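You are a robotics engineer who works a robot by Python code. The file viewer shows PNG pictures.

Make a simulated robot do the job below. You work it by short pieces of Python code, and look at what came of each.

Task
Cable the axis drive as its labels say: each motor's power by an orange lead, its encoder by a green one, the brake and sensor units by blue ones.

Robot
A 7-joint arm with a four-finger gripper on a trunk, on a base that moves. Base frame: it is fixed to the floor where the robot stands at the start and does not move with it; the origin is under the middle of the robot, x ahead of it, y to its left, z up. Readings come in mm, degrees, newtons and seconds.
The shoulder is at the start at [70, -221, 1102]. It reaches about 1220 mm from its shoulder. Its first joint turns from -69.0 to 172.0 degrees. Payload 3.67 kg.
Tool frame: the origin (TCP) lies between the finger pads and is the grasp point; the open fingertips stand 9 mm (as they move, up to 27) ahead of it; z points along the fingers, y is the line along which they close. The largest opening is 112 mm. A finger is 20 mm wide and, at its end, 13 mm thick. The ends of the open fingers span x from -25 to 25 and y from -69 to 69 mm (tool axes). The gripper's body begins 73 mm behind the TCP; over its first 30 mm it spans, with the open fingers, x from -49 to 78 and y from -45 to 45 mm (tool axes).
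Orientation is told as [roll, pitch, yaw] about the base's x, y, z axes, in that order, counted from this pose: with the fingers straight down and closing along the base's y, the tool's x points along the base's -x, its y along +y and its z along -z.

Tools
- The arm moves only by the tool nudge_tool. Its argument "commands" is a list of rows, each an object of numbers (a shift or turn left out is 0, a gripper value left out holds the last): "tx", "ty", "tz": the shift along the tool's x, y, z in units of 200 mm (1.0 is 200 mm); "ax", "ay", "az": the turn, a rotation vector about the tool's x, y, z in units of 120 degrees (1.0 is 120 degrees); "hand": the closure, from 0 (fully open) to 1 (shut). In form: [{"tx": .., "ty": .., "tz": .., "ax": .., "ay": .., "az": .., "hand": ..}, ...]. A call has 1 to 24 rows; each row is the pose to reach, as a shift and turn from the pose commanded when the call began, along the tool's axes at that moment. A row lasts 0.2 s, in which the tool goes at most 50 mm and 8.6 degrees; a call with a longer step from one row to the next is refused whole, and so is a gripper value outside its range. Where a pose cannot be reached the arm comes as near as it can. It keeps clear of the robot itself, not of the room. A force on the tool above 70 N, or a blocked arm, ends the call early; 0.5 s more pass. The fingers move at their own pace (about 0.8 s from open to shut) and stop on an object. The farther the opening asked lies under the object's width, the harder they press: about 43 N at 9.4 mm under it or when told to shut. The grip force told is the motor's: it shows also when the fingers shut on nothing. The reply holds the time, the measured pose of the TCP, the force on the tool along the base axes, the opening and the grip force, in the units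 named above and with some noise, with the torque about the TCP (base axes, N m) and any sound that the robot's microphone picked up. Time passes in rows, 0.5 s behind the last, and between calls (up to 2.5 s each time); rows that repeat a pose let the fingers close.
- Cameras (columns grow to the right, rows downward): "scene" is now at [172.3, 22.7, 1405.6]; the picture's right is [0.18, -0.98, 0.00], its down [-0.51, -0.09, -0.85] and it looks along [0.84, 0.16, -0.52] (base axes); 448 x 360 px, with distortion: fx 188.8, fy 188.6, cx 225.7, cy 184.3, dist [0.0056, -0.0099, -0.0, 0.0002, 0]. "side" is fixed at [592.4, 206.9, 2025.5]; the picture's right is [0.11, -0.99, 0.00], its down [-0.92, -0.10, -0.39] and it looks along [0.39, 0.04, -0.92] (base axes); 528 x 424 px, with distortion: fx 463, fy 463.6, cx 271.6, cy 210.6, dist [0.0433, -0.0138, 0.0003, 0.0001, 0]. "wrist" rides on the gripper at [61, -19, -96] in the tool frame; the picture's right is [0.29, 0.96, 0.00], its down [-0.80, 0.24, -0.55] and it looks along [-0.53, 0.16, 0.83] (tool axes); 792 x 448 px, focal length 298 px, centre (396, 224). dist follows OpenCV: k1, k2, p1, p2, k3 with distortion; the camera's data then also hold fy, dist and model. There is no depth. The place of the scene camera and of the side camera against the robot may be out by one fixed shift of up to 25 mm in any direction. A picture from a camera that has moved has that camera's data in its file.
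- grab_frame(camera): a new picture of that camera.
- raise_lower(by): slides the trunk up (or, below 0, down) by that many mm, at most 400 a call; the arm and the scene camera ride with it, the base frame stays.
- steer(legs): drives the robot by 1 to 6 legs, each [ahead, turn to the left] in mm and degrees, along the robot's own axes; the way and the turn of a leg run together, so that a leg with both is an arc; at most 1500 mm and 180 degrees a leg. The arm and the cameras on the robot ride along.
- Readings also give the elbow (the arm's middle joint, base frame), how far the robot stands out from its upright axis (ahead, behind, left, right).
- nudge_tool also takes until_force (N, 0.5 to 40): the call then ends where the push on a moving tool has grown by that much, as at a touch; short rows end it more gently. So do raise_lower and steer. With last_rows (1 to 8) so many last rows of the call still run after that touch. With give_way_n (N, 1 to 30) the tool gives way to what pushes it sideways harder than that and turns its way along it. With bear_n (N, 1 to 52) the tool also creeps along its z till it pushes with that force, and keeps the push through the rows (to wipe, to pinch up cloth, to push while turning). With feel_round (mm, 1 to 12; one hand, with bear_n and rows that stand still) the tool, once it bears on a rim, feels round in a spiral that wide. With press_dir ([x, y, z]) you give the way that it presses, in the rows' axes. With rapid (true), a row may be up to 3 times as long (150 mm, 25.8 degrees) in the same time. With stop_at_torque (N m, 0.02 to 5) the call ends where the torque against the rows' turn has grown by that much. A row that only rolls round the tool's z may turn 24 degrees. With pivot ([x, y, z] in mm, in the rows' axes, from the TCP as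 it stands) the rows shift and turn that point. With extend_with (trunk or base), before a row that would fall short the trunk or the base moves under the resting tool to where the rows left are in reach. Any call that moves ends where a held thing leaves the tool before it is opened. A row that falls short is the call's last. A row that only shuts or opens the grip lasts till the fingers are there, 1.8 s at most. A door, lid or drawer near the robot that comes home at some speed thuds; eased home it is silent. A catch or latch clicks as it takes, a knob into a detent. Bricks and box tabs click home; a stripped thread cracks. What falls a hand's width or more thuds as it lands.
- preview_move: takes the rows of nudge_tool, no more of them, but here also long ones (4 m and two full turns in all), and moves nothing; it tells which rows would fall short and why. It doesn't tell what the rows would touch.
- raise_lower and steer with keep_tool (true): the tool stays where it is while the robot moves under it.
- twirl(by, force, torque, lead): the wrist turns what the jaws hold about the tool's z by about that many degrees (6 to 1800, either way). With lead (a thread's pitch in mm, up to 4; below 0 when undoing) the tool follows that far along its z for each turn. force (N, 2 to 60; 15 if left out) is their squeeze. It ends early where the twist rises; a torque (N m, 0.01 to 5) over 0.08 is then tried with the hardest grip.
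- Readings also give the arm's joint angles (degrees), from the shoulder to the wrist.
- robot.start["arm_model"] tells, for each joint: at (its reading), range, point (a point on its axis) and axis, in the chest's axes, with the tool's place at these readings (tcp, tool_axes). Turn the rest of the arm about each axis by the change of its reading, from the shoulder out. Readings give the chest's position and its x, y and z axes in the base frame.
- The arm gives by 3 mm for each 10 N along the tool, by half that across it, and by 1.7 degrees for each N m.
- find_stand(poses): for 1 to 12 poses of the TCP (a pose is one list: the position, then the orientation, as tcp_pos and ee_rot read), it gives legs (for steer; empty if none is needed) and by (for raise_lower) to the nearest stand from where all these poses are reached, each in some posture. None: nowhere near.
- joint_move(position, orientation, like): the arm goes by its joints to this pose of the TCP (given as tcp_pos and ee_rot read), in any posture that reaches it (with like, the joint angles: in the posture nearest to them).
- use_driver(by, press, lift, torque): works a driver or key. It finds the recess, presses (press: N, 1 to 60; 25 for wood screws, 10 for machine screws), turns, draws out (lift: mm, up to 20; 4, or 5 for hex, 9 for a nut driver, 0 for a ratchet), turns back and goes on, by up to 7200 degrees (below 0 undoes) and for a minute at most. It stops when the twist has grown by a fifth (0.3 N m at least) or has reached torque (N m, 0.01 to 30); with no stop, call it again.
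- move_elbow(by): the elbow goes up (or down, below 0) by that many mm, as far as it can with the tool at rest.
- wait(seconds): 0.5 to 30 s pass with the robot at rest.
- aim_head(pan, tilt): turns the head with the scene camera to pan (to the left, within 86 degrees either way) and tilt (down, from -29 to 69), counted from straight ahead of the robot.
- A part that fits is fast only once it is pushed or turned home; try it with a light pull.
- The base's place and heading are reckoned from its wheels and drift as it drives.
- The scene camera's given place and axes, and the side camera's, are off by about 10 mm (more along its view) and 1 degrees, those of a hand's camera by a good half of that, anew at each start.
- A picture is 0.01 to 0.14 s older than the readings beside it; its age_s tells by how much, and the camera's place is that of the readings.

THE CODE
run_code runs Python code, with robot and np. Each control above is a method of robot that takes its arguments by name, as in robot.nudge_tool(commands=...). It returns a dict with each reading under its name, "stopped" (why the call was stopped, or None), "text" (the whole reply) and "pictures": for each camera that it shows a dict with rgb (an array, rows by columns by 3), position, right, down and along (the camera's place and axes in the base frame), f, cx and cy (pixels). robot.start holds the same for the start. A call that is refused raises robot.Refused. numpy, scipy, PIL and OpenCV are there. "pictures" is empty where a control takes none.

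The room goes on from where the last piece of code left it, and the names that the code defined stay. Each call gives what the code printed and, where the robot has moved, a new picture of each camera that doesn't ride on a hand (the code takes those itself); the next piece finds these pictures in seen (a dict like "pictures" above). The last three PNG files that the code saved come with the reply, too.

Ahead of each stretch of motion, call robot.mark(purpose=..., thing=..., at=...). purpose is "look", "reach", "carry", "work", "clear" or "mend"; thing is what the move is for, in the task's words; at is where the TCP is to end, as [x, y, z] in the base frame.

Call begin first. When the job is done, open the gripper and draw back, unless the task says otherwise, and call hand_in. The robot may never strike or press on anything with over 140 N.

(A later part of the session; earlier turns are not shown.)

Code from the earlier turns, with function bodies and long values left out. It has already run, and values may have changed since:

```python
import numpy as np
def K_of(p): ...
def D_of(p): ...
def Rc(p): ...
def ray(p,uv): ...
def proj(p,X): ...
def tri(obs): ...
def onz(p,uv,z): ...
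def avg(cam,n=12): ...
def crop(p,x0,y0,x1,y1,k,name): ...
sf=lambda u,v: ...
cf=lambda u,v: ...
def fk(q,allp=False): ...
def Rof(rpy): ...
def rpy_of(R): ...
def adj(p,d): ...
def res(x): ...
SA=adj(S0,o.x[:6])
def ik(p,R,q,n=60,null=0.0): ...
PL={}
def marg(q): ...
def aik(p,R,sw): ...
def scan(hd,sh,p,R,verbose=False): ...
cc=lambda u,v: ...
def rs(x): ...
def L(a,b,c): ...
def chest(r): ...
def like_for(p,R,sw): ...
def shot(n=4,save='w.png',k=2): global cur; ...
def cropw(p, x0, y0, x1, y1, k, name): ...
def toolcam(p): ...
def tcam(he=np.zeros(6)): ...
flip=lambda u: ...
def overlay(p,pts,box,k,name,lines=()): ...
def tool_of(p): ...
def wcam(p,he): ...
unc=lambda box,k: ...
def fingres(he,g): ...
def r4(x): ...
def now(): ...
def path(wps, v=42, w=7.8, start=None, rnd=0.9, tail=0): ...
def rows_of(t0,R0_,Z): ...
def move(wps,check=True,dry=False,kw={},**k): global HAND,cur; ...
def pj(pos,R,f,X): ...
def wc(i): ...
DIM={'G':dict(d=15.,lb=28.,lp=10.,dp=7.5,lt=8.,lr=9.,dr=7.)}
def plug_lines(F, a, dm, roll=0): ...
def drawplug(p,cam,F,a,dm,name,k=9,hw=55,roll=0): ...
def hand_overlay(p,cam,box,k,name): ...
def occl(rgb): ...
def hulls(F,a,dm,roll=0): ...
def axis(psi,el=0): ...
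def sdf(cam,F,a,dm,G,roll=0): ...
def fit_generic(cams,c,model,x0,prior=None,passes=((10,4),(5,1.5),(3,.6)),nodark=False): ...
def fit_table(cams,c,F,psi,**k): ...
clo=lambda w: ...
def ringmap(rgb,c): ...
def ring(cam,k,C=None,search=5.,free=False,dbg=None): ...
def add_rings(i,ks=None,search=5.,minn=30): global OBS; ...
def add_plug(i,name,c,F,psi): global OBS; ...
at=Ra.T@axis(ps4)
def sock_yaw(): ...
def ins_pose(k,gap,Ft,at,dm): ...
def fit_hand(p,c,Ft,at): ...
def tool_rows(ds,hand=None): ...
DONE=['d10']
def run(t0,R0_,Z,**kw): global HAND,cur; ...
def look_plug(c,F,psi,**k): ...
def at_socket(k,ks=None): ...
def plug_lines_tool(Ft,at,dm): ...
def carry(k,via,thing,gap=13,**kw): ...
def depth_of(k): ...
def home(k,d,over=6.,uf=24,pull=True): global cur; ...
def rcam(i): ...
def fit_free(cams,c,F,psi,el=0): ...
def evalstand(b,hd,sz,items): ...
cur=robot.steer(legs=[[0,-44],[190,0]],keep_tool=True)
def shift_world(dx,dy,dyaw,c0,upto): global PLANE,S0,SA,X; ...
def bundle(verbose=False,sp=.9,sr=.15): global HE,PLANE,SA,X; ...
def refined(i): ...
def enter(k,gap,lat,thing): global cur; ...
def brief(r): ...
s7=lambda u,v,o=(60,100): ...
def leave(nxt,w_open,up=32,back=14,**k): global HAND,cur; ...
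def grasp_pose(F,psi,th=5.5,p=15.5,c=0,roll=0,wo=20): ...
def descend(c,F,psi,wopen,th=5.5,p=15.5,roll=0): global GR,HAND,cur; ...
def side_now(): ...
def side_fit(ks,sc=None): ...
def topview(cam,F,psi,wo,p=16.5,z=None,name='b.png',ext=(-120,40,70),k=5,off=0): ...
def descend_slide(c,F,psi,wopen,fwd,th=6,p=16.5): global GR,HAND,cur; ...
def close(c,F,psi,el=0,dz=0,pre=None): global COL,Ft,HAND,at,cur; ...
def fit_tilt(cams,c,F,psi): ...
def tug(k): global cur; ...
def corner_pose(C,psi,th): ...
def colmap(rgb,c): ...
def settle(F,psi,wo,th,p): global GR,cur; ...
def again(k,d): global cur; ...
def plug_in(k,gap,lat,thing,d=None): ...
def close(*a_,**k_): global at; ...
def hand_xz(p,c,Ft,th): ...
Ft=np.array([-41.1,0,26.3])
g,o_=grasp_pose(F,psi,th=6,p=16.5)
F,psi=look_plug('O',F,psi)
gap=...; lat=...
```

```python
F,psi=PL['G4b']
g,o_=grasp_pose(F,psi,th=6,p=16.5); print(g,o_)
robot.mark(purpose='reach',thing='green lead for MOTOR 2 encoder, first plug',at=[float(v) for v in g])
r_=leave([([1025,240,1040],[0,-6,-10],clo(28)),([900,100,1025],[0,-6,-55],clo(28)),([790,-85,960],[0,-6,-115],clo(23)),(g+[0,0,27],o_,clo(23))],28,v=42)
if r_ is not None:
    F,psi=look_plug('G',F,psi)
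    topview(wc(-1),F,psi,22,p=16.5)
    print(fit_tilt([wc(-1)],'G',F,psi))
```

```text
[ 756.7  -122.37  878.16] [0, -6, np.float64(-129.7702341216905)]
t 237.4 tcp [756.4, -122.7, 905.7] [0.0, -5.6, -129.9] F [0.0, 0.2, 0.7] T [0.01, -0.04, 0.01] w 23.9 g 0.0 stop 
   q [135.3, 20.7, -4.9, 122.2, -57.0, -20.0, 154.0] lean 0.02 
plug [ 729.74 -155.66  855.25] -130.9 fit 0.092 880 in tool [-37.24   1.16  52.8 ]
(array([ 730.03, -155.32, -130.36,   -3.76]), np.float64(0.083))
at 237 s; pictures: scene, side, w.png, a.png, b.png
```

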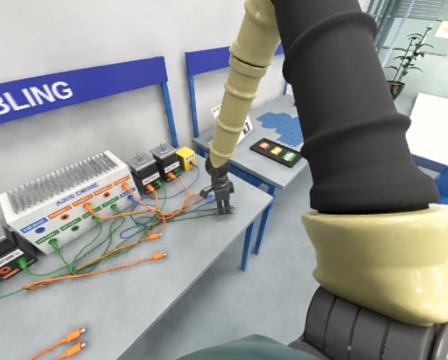

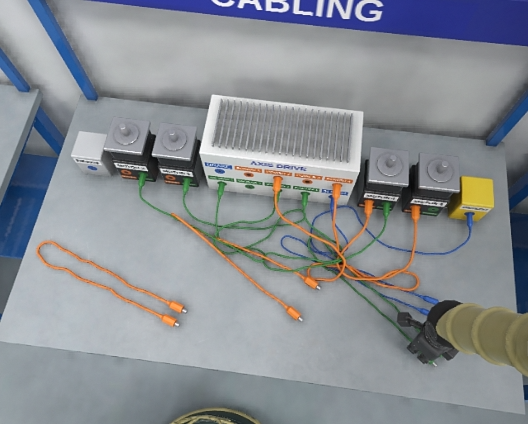

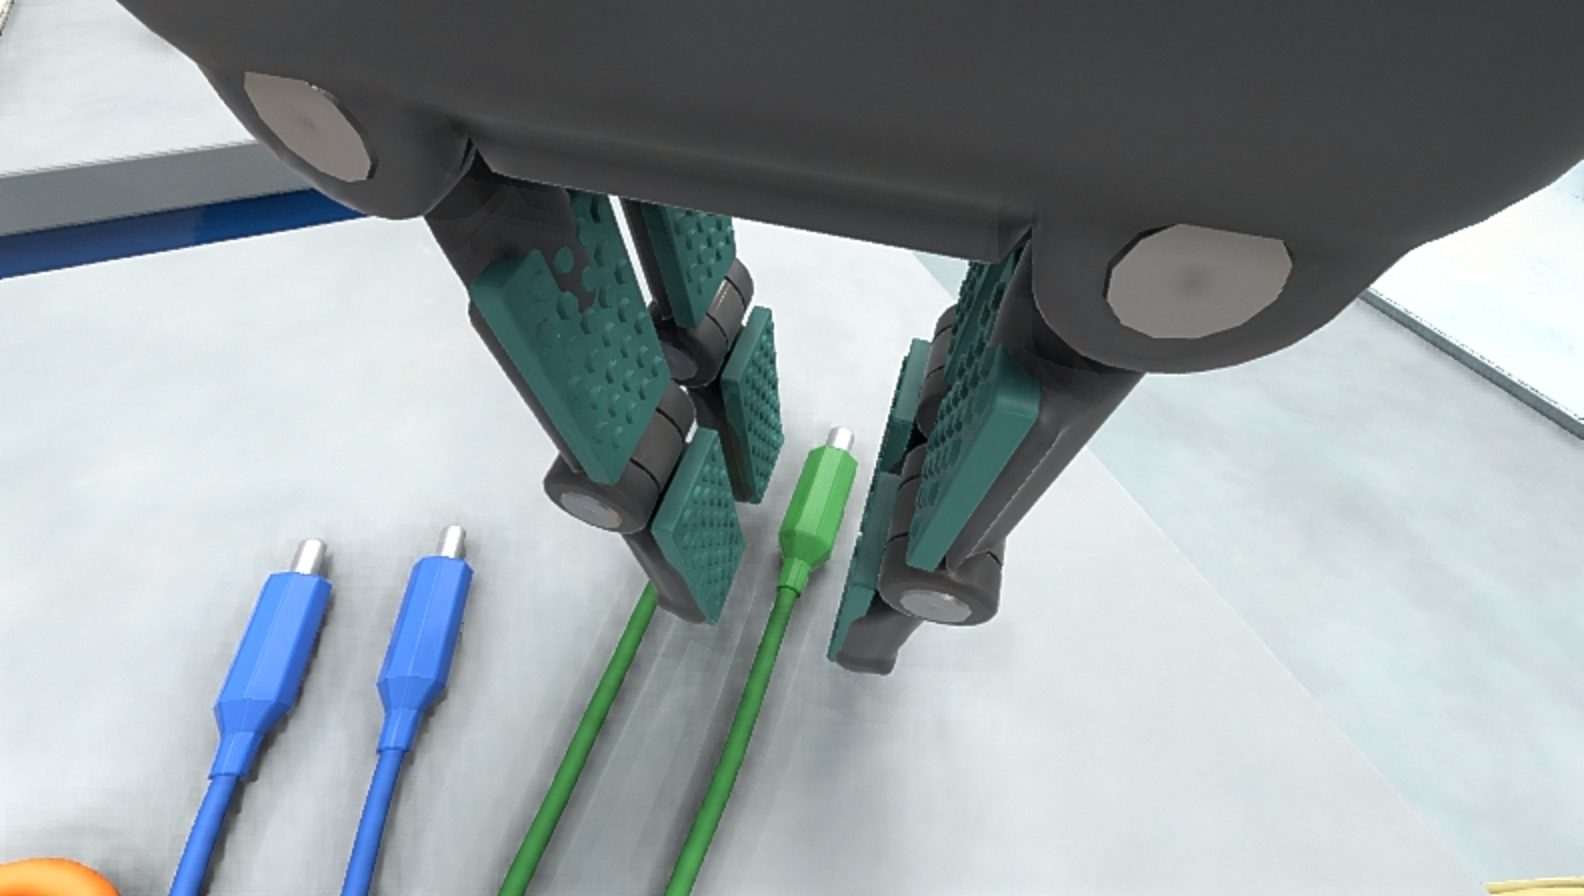

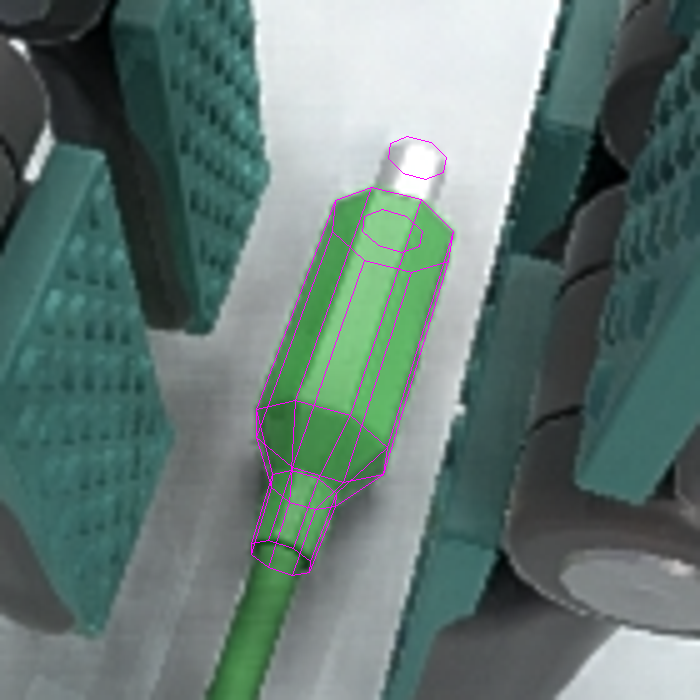

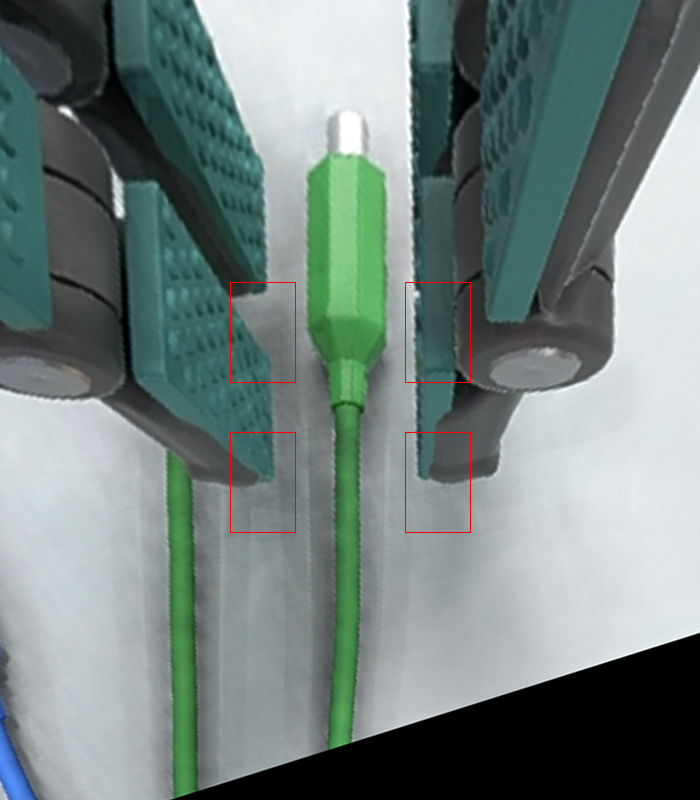

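```python
rt=np.array([np.sin(np.radians(psi)),-np.cos(np.radians(psi)),0])
F2=F+rt*1.2
if descend('G',F2,psi,23,th=6,p=16.5) and close('G',F2,psi):
    t,R=now(); carry('d11',[(t+[3,8,55],[0,-6,-124],1),([790,10,975],[0,-6,-80],1),([860,220,985],[0,-6,-35],1),([970,325,940],[0,-6,-5],1)],'green lead, first plug to ENCODER 2 on the drive',v=34,w=8)
    gap,lat=at_socket('d11')
```

```text
t 239.6 tcp [756.7, -123.3, 880.4] [0.0, -6.4, -130.7] F [0.2, -0.8, 1.9] T [-0.05, -0.01, -0.03] w 23.9 g 0.0 stop stopped in row 8: the force on the tool changed by as much a
   q [131.5, 16.0, -7.1, 120.9, -49.1, -15.2, 149.1] lean 0.02 
touch height error 2.2
t 240.2 tcp [756.7, -123.7, 880.2] [0.0, -6.4, -130.7] F [-0.8, 0.1, 0.2] T [0.02, 0.01, 0.02] w 14.7 g 42.7 stop 
   q [131.4, 16.1, -7.1, 120.9, -49.1, -15.2, 149.0] lean 0.02 
z above contact 1.0
in hand [-38.78  -0.21  27.26] [-0.99 -0.01  0.11] fit 0.125 394
t 245.1 tcp [1050.7, 328.2, 920.0] [-0.1, -6.1, -1.5] F [0.1, 1.2, 0.2] T [-0.02, 0.0, 0.02] w 14.7 g 43.2 stop 
   q [113.8, 0.8, 42.3, 90.6, -64.7, -44.2, 59.6] lean 0.01 
{'mA_e': 48, 'mB_p': 88, 'mB_e': 58, 'd11': 49, 'd12': 33, 'd13': 29}
BA 31.8 343 he [-5.07  4.06 -2.77 -0.31  0.68  0.19] yaw -1.3 E [-3.99  2.42  0.42] last D [ 0.12 -0.18  0.73  0.   -0.02  0.05] res 0.25
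d11 [1115.63  325.39  895.84] gap 12.4 lat [-0.04 -1.69  0.65] axis [ 1.   -0.03 -0.  ]
at 245 s; pictures: scene, side, b.png, w.png, a.png
```

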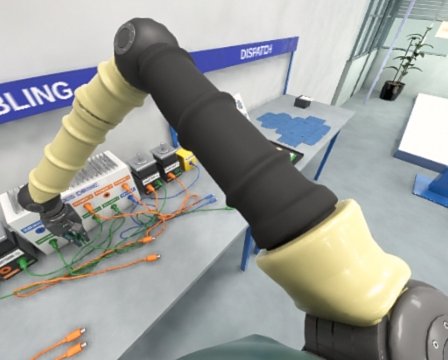

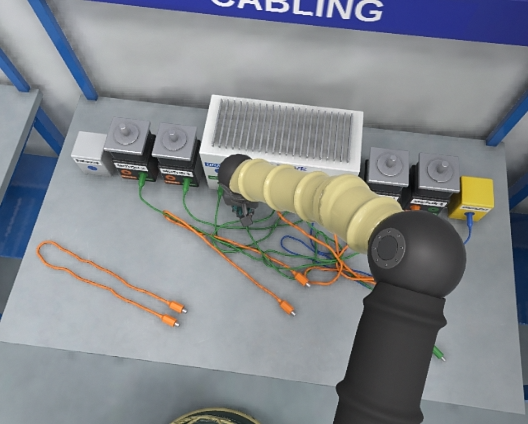

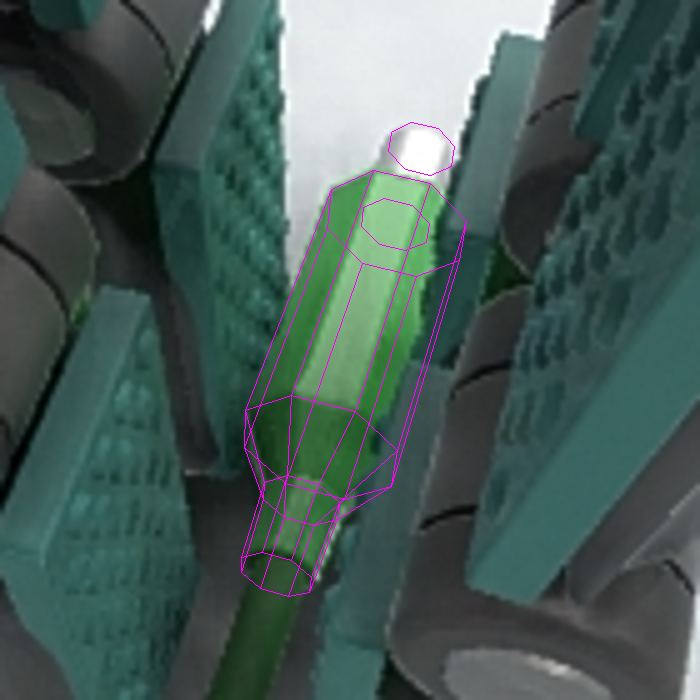

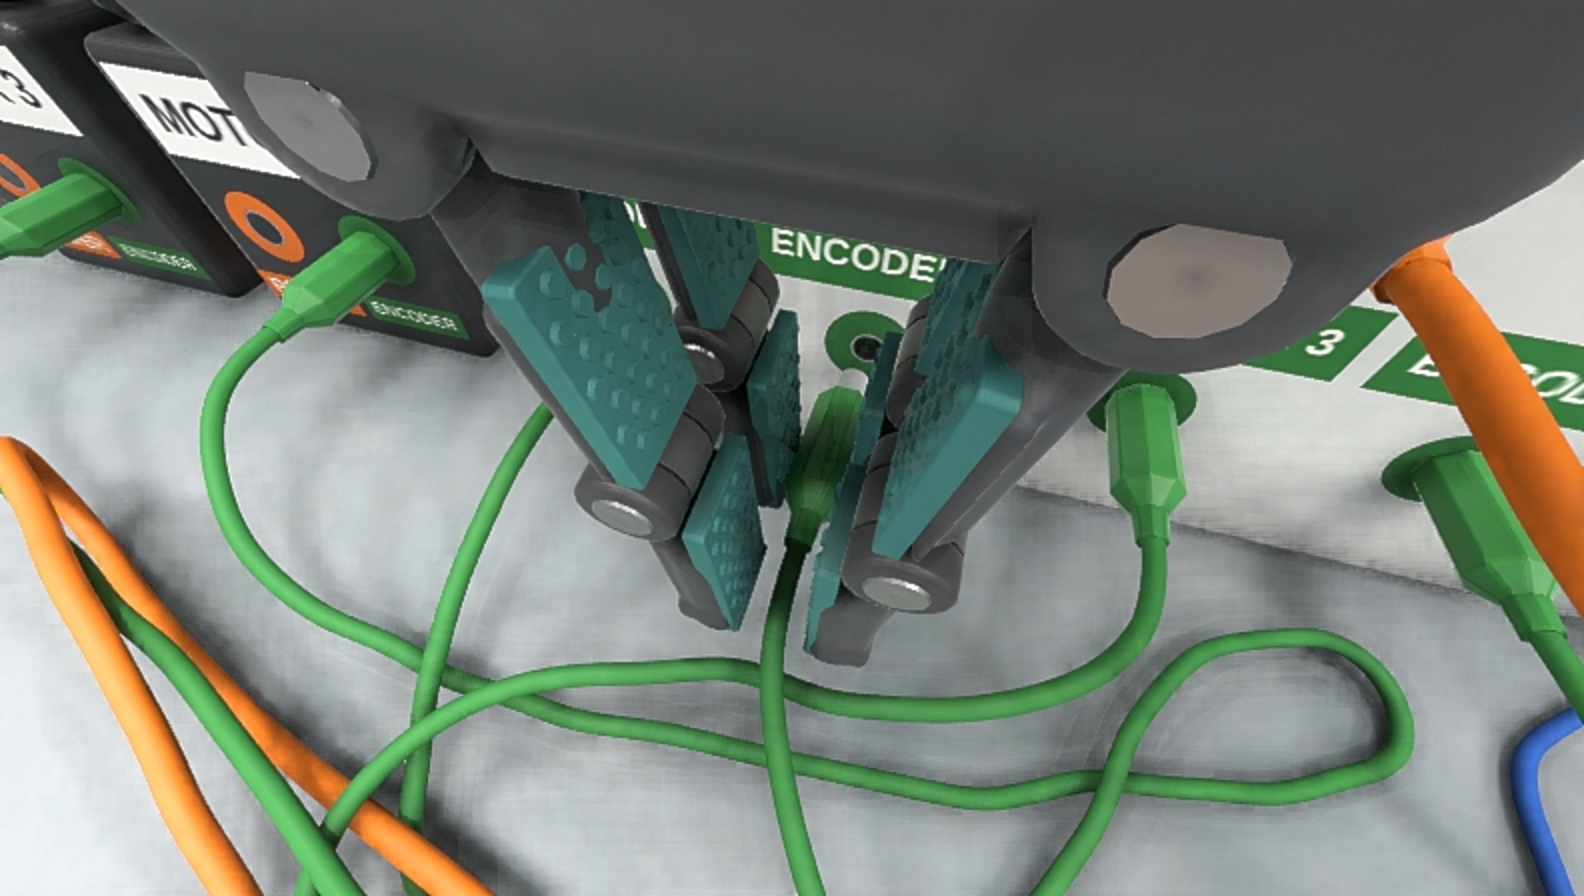

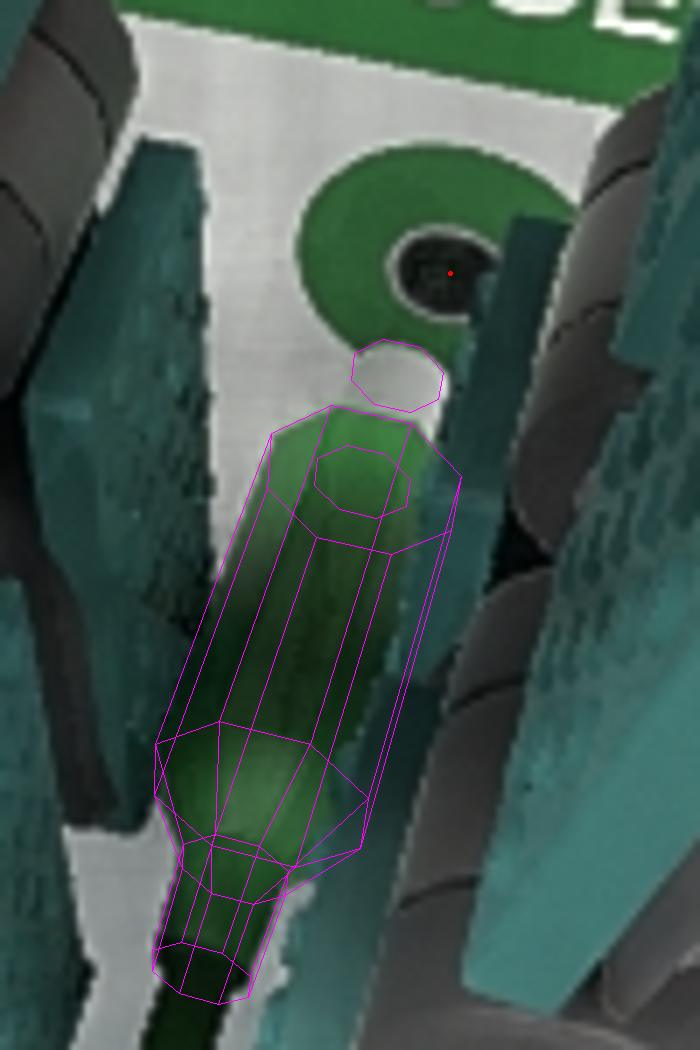

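```python
def enter2(k,gap,lat,thing,dp):
    global cur
    t,R=refined(-1);n_=axis(sock_yaw());o2=np.array(rpy_of(R))+[0,dp,0];R2=Rof(o2);tip=Ft+at*DIM[COL]['lp']
    t2=t+R@tip-R2@tip
    robot.mark(purpose='work',thing=thing,at=[float(v) for v in t2+lat+n_*(gap+12)])
    ss=[s for s in (gap-18,gap-13,gap-8,gap-4) if s>1.5]+list(np.arange(gap-1.5,gap+12,1.7))
    Z=[np.r_[t2+lat+n_*s,o2,1.] for s in ss]
    rows=rows_of(t,R,Z);print(rows[0],rows[-1])
    cur=robot.nudge_tool(commands=rows,until_force=9);brief(cur)
    d,l,R=depth_of(k);print('depth',round(d,1),l);return d
d=enter2('d11',gap,lat,'green plug into ENCODER 2 on the drive',-1.6)
plug_in('d11',0,0,'',d=d)
```

```text
{'tx': -0.018520958416580812, 'ty': -0.008352034690853655, 'tz': 0.006208395121408711, 'ax': -6.421894434673158e-18, 'ay': -0.013333284944982836, 'az': 3.592149318801588e-05, 'hand': 1.0} {'tx': -0.11003210095920739, 'ty': -0.008003037506735679, 'tz': 0.01567354126441175, 'ax': -6.421894434673158e-18, 'ay': -0.013333284944982836, 'az': 3.592149318801588e-05, 'hand': 1.0}
t 247.9 tcp [1068.3, 327.0, 919.4] [-0.2, -7.6, -1.5] F [-1.3, -0.4, 0.9] T [-0.01, -0.04, 0.04] w 14.7 g 42.9 stop stopped in row 10: the force on the tool changed by as much 
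   q [113.0, 0.5, 42.4, 88.5, -65.5, -44.2, 59.1] lean 0.01 
depth 6.8 [0.01 0.4  1.87]
t 249.6 tcp [1074.6, 326.2, 918.2] [-0.2, -6.9, -1.4] F [-16.5, 0.3, 3.0] T [0.02, 0.26, 0.0] w 14.7 g 42.9 stop 
   q [112.4, 0.5, 42.8, 87.0, -64.5, -45.2, 57.5] lean 0.06 ['heard: snap']
depth 12.0 [-0.01 -0.66  0.65] snap True
t 250.4 tcp [1073.5, 326.1, 918.3] [-0.1, -7.7, -1.2] F [3.7, 1.3, -0.3] T [0.0, -0.02, 0.08] w 14.7 g 43.3 stop 
   q [113.0, 0.5, 42.2, 88.0, -65.2, -43.9, 58.3] lean 0.02 
pull 3.7 depth 11.4
seated True
at 250 s; pictures: scene, side, a.png
```

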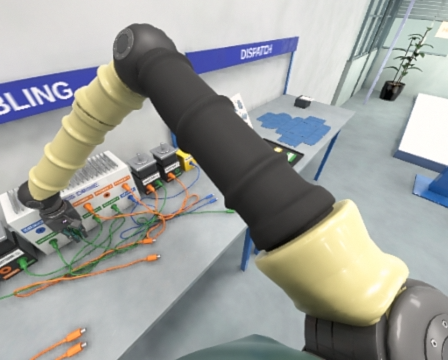

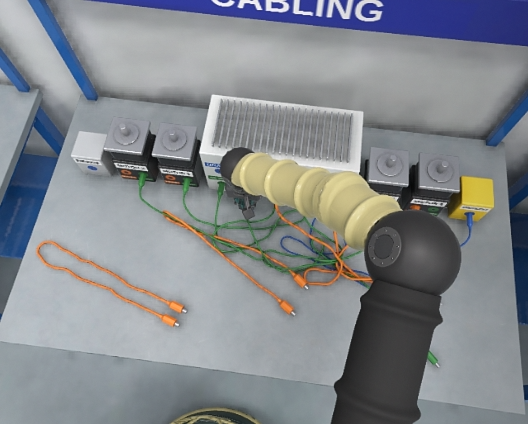

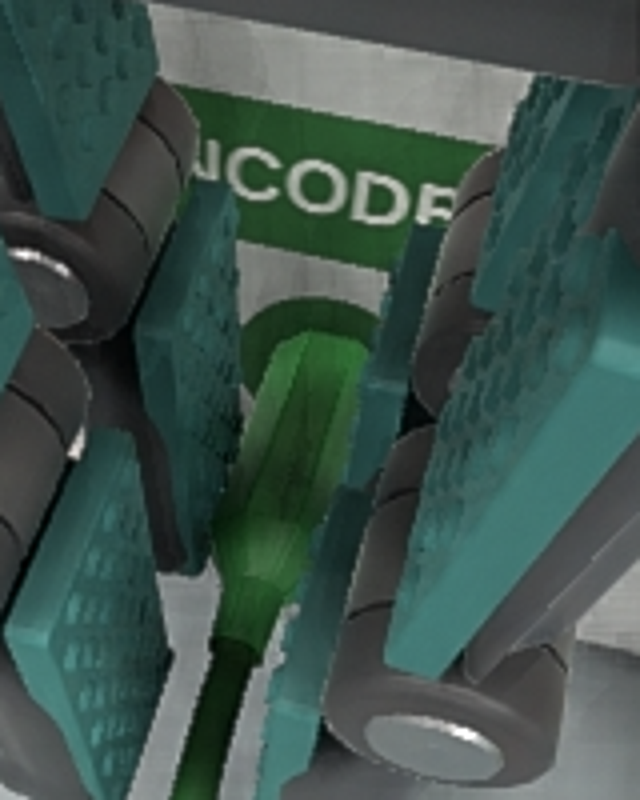

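```python
old=PL['G4a']
sc=side_fit([])
crop(sc,380,310,480,390,8,'b.png')
S=robot.grab_frame(camera='scene')['pictures']['scene']
crop(S,180,170,260,240,10,'a.png')
print(proj(SA,old[0]))
```

```text
[442.09 354.93]
at 250 s; pictures: b.png, a.png
```

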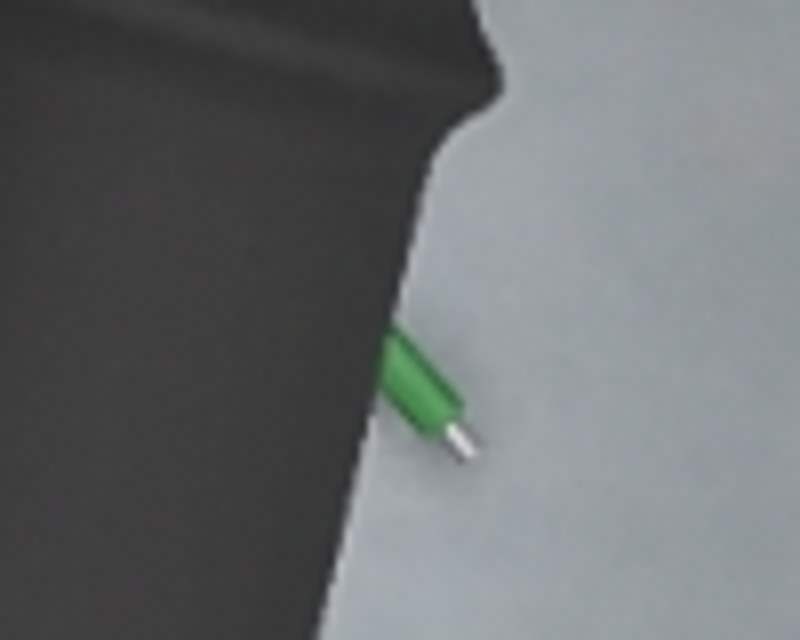

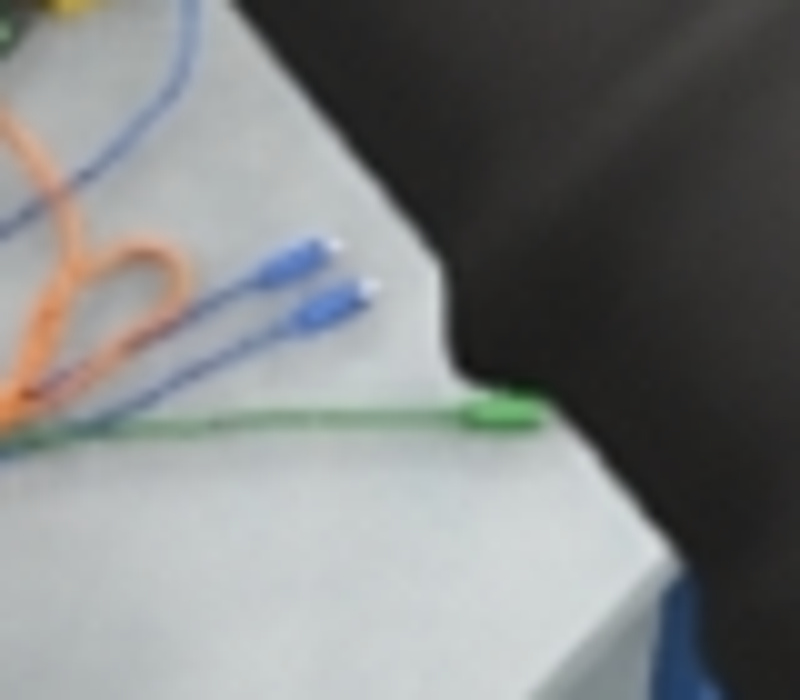

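```python
P0=onz(SA,np.array([435.4,362.5]),855.25);print(P0)
PL['G4a']=(P0,-136.);side_fit(['G4a'],sc)
F,psi=PL['G4a']
g,o_=grasp_pose(F,psi,th=6,p=17.5); print(g,o_)
robot.mark(purpose='reach',thing='green lead for MOTOR 2 encoder, second plug',at=[float(v) for v in g])
r_=leave([([1015,328,980],[0,-6,-6],clo(26)),([900,220,1010],[0,-6,-45],clo(26)),([785,-75,965],[0,-6,-118],clo(26)),(g+[0,0,27],o_,clo(26))],26,v=44)
if r_ is not None:
    F,psi=look_plug('G',F,psi)
    topview(wc(-1),F,psi,26,p=17)
    print(fit_tilt([wc(-1)],'G',F,psi))
```

```text
[ 726.63 -164.32  855.25]
G4a [ 727.89 -163.25  855.25] -134.0 moved 1.7 e 0.08
[ 759.27 -130.8   878.16] [0, -6, np.float64(-134.0364229064177)]
t 255.1 tcp [757.4, -129.4, 905.4] [-0.1, -6.0, -134.3] F [0.6, -0.8, 0.0] T [0.01, -0.02, 0.02] w 26.9 g 0.1 stop 
   q [134.5, 17.2, -7.5, 121.1, -44.8, -17.6, 147.1] lean 0.03 
plug [ 728.97 -162.11  855.25] -137.0 fit 0.086 887 in tool [-38.4    1.45  52.48]
(array([ 729.21, -161.89, -136.57,   -2.64]), np.float64(0.082))
at 255 s; pictures: scene, side, w.png, a.png, b.png
```

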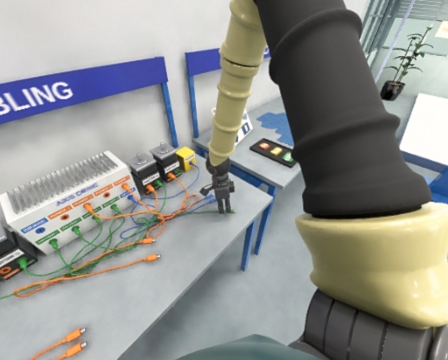

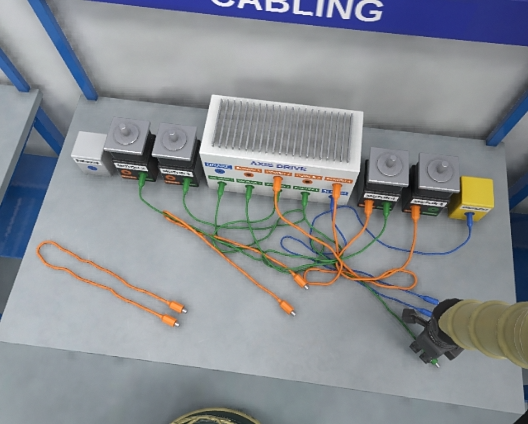

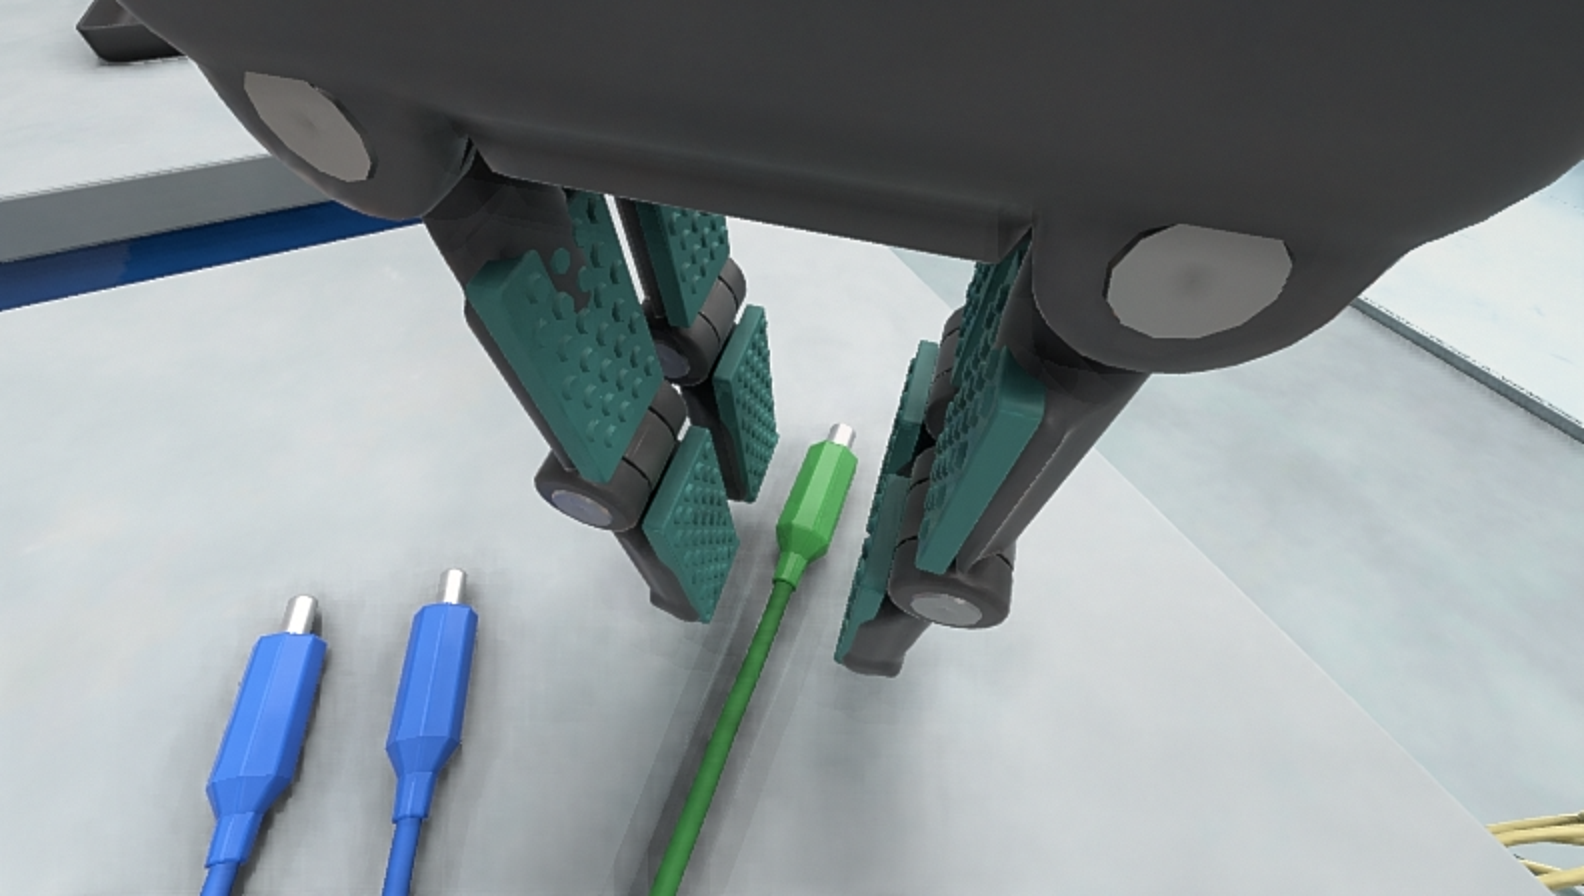

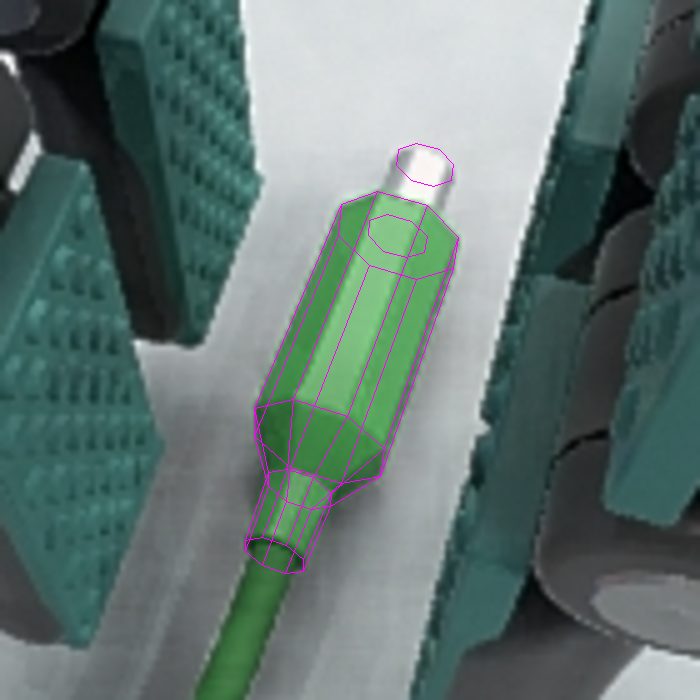

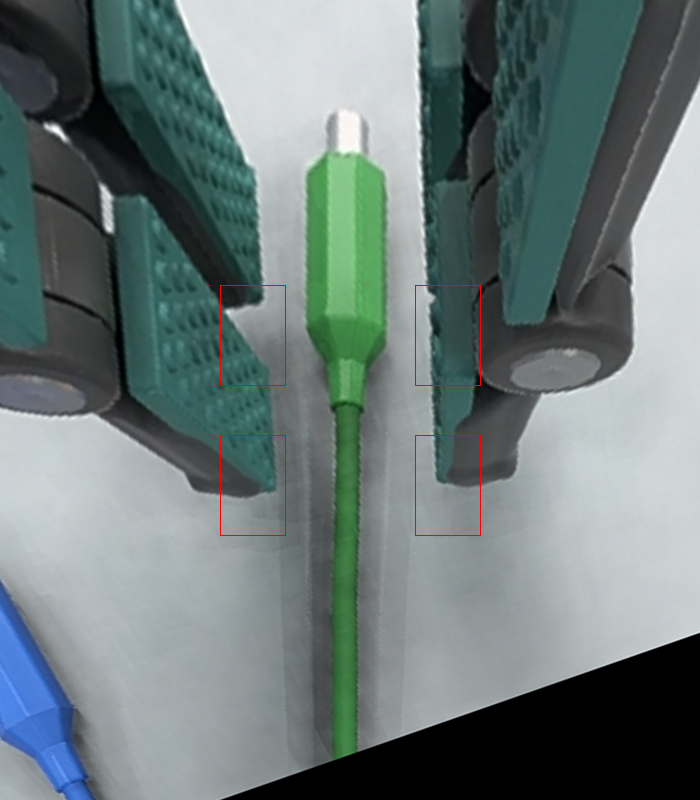

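```python
if descend('G',F,psi,26,th=6,p=17.5) and close('G',F,psi):
    t,R=now(); carry('mD_e',[(t+[6,2,55],[0,-6,-130],1),([860,-165,975],[0,-6,-72],1),([975,-170,945],[0,-6,-14],1)],'green lead, second plug to MOTOR 2 ENCODER',v=34,w=8)
    gap,lat=at_socket('mD_e')
```

```text
t 257.4 tcp [760.8, -130.6, 880.7] [0.0, -6.0, -136.9] F [0.5, -0.2, 0.8] T [0.02, -0.03, 0.0] w 26.9 g 0.0 stop stopped in row 9: the force on the tool changed by as much a
   q [131.2, 16.6, -7.5, 119.6, -43.8, -15.7, 149.2] lean 0.02 
touch height error 2.5
t 258.5 tcp [760.7, -132.5, 879.2] [-0.1, -5.9, -136.9] F [-0.8, 0.0, 0.9] T [0.03, -0.01, 0.0] w 15.2 g 42.9 stop 
   q [131.2, 16.7, -7.6, 119.6, -43.8, -15.7, 149.1] lean 0.02 
z above contact 0.5
in hand [-41.79  -0.42  27.31] [-0.99 -0.01  0.1 ] fit 0.113 406
t 262.9 tcp [1035.0, -155.1, 915.8] [-0.3, -5.9, -1.3] F [-0.8, 1.0, 0.8] T [-0.03, 0.03, -0.02] w 15.2 g 42.1 stop 
   q [115.1, 35.9, 30.9, 86.1, -63.2, -45.8, 18.9] lean 0.03 
{'d14': 65, 'mC_p': 35, 'mD_e': 51, 'sens': 71}
BA 32.3 351 he [-5.07  4.08 -2.78 -0.31  0.68  0.2 ] yaw -1.31 E [-3.99  2.41  0.42] last D [ 0.71 -0.24  0.1  -0.04 -0.01 -0.02] res 0.09
mD_e [1104.5  -157.23  892.9 ] gap 13.6 lat [-0.02 -0.84  0.89] axis [ 1.   -0.02 -0.  ]
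at 263 s; pictures: scene, side, b.png, w.png, a.png
```

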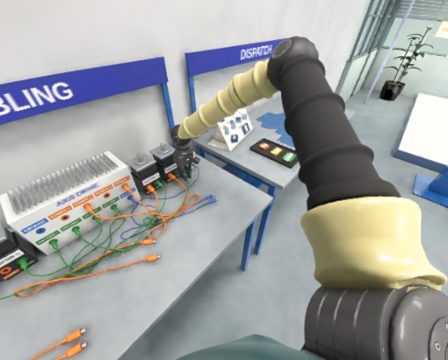

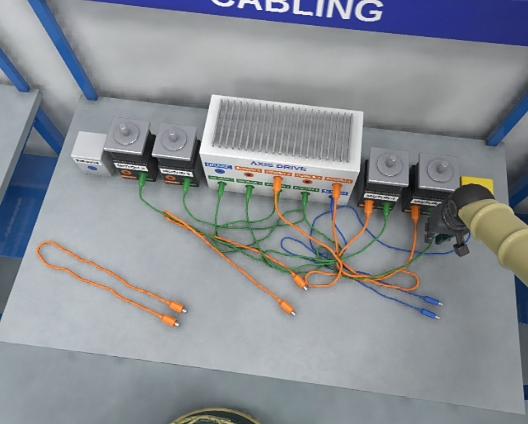

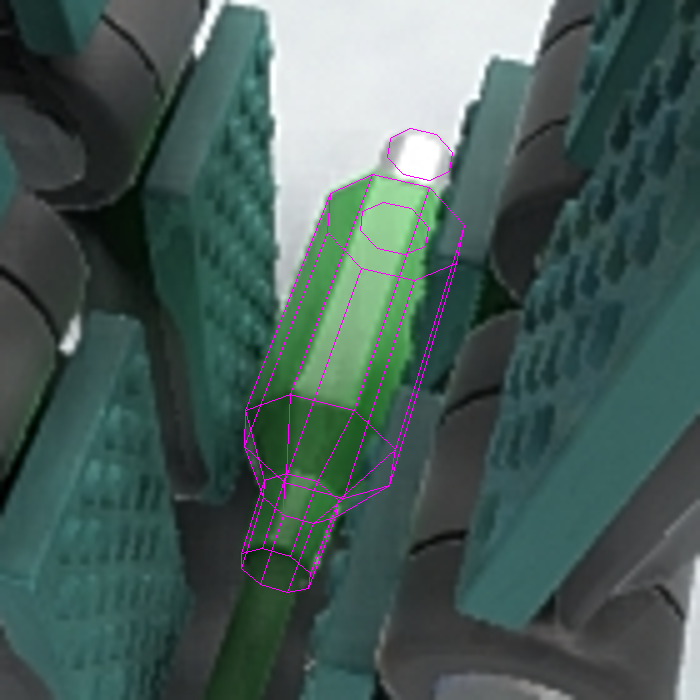

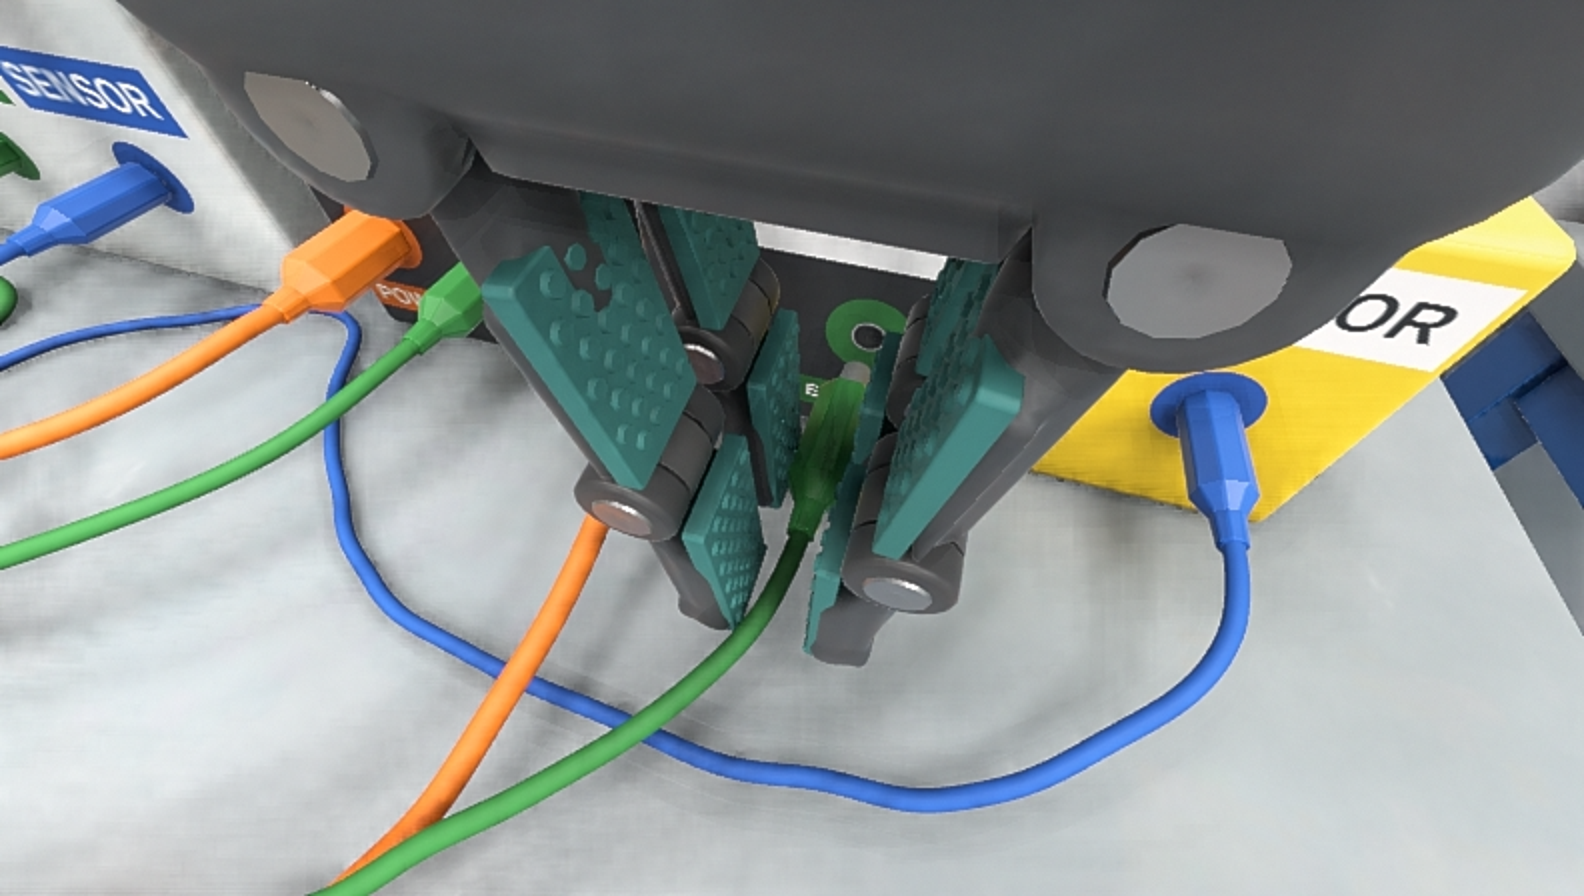

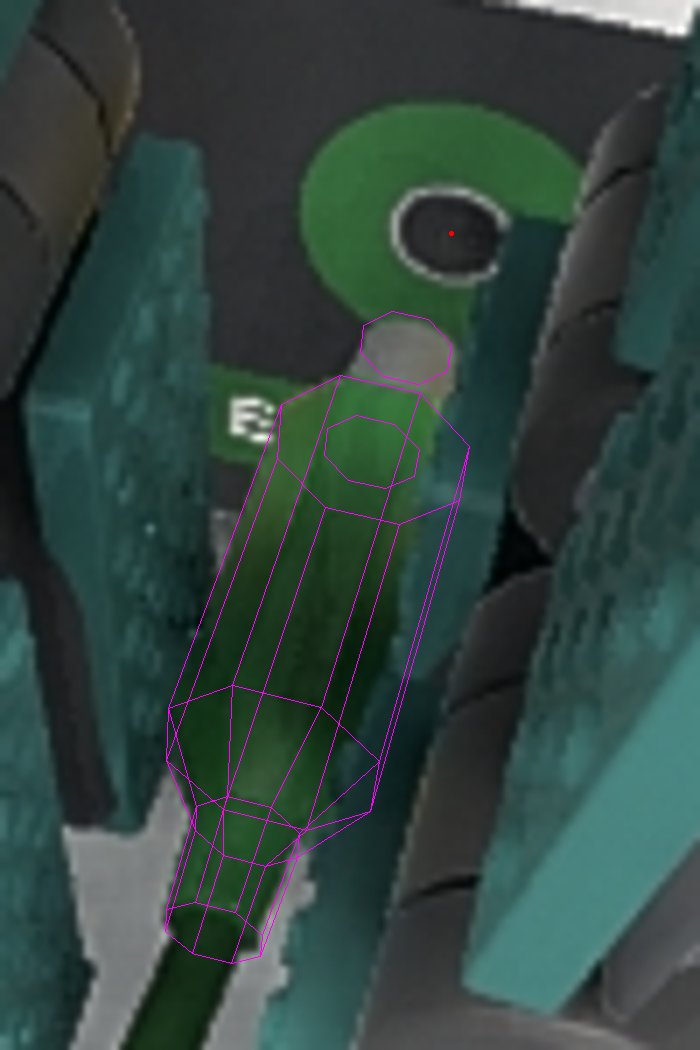

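```python
plug_in('mD_e',gap,lat+np.array([0,.3,0]),'green plug into MOTOR 2 ENCODER')
print(DONE)
sc=side_now()
crop(sc,150,180,450,340,5,'b.png')
```

```text
t 265.9 tcp [1055.8, -154.6, 918.1] [-0.2, -5.6, -1.4] F [-0.8, -1.5, -2.5] T [0.0, 0.12, -0.06] w 14.8 g 42.8 stop stopped in row 10: the force on the tool changed by as much 
   q [113.7, 34.5, 32.0, 82.5, -61.0, -47.3, 16.7] lean 0.05 
depth 6.7 [0.03 1.26 1.58]
t 267.5 tcp [1059.6, -156.4, 917.8] [-0.2, -5.2, -1.3] F [-19.2, 1.5, -0.4] T [0.06, 0.33, 0.04] w 14.8 g 42.5 stop 
   q [112.9, 33.9, 32.6, 80.9, -59.9, -48.2, 15.4] lean 0.07 ['heard: snap']
depth 11.7 [0.   0.11 1.43] snap True
t 268.2 tcp [1060.0, -155.2, 917.7] [-0.3, -5.8, -1.5] F [3.5, -1.4, -2.8] T [-0.03, 0.04, -0.09] w 14.8 g 42.8 stop 
   q [113.6, 34.1, 31.9, 82.0, -60.5, -47.0, 16.5] lean 0.06 
pull 3.5 depth 11.8
seated True
['d10', 'mB_e', 'd14', 'sens', 'd13', 'mC_e', 'mC_p', 'd04', 'd12', 'mA_e', 'mD_p', 'd02', 'd11', 'mD_e']
at 268 s; pictures: scene, side, a.png, b.png
```

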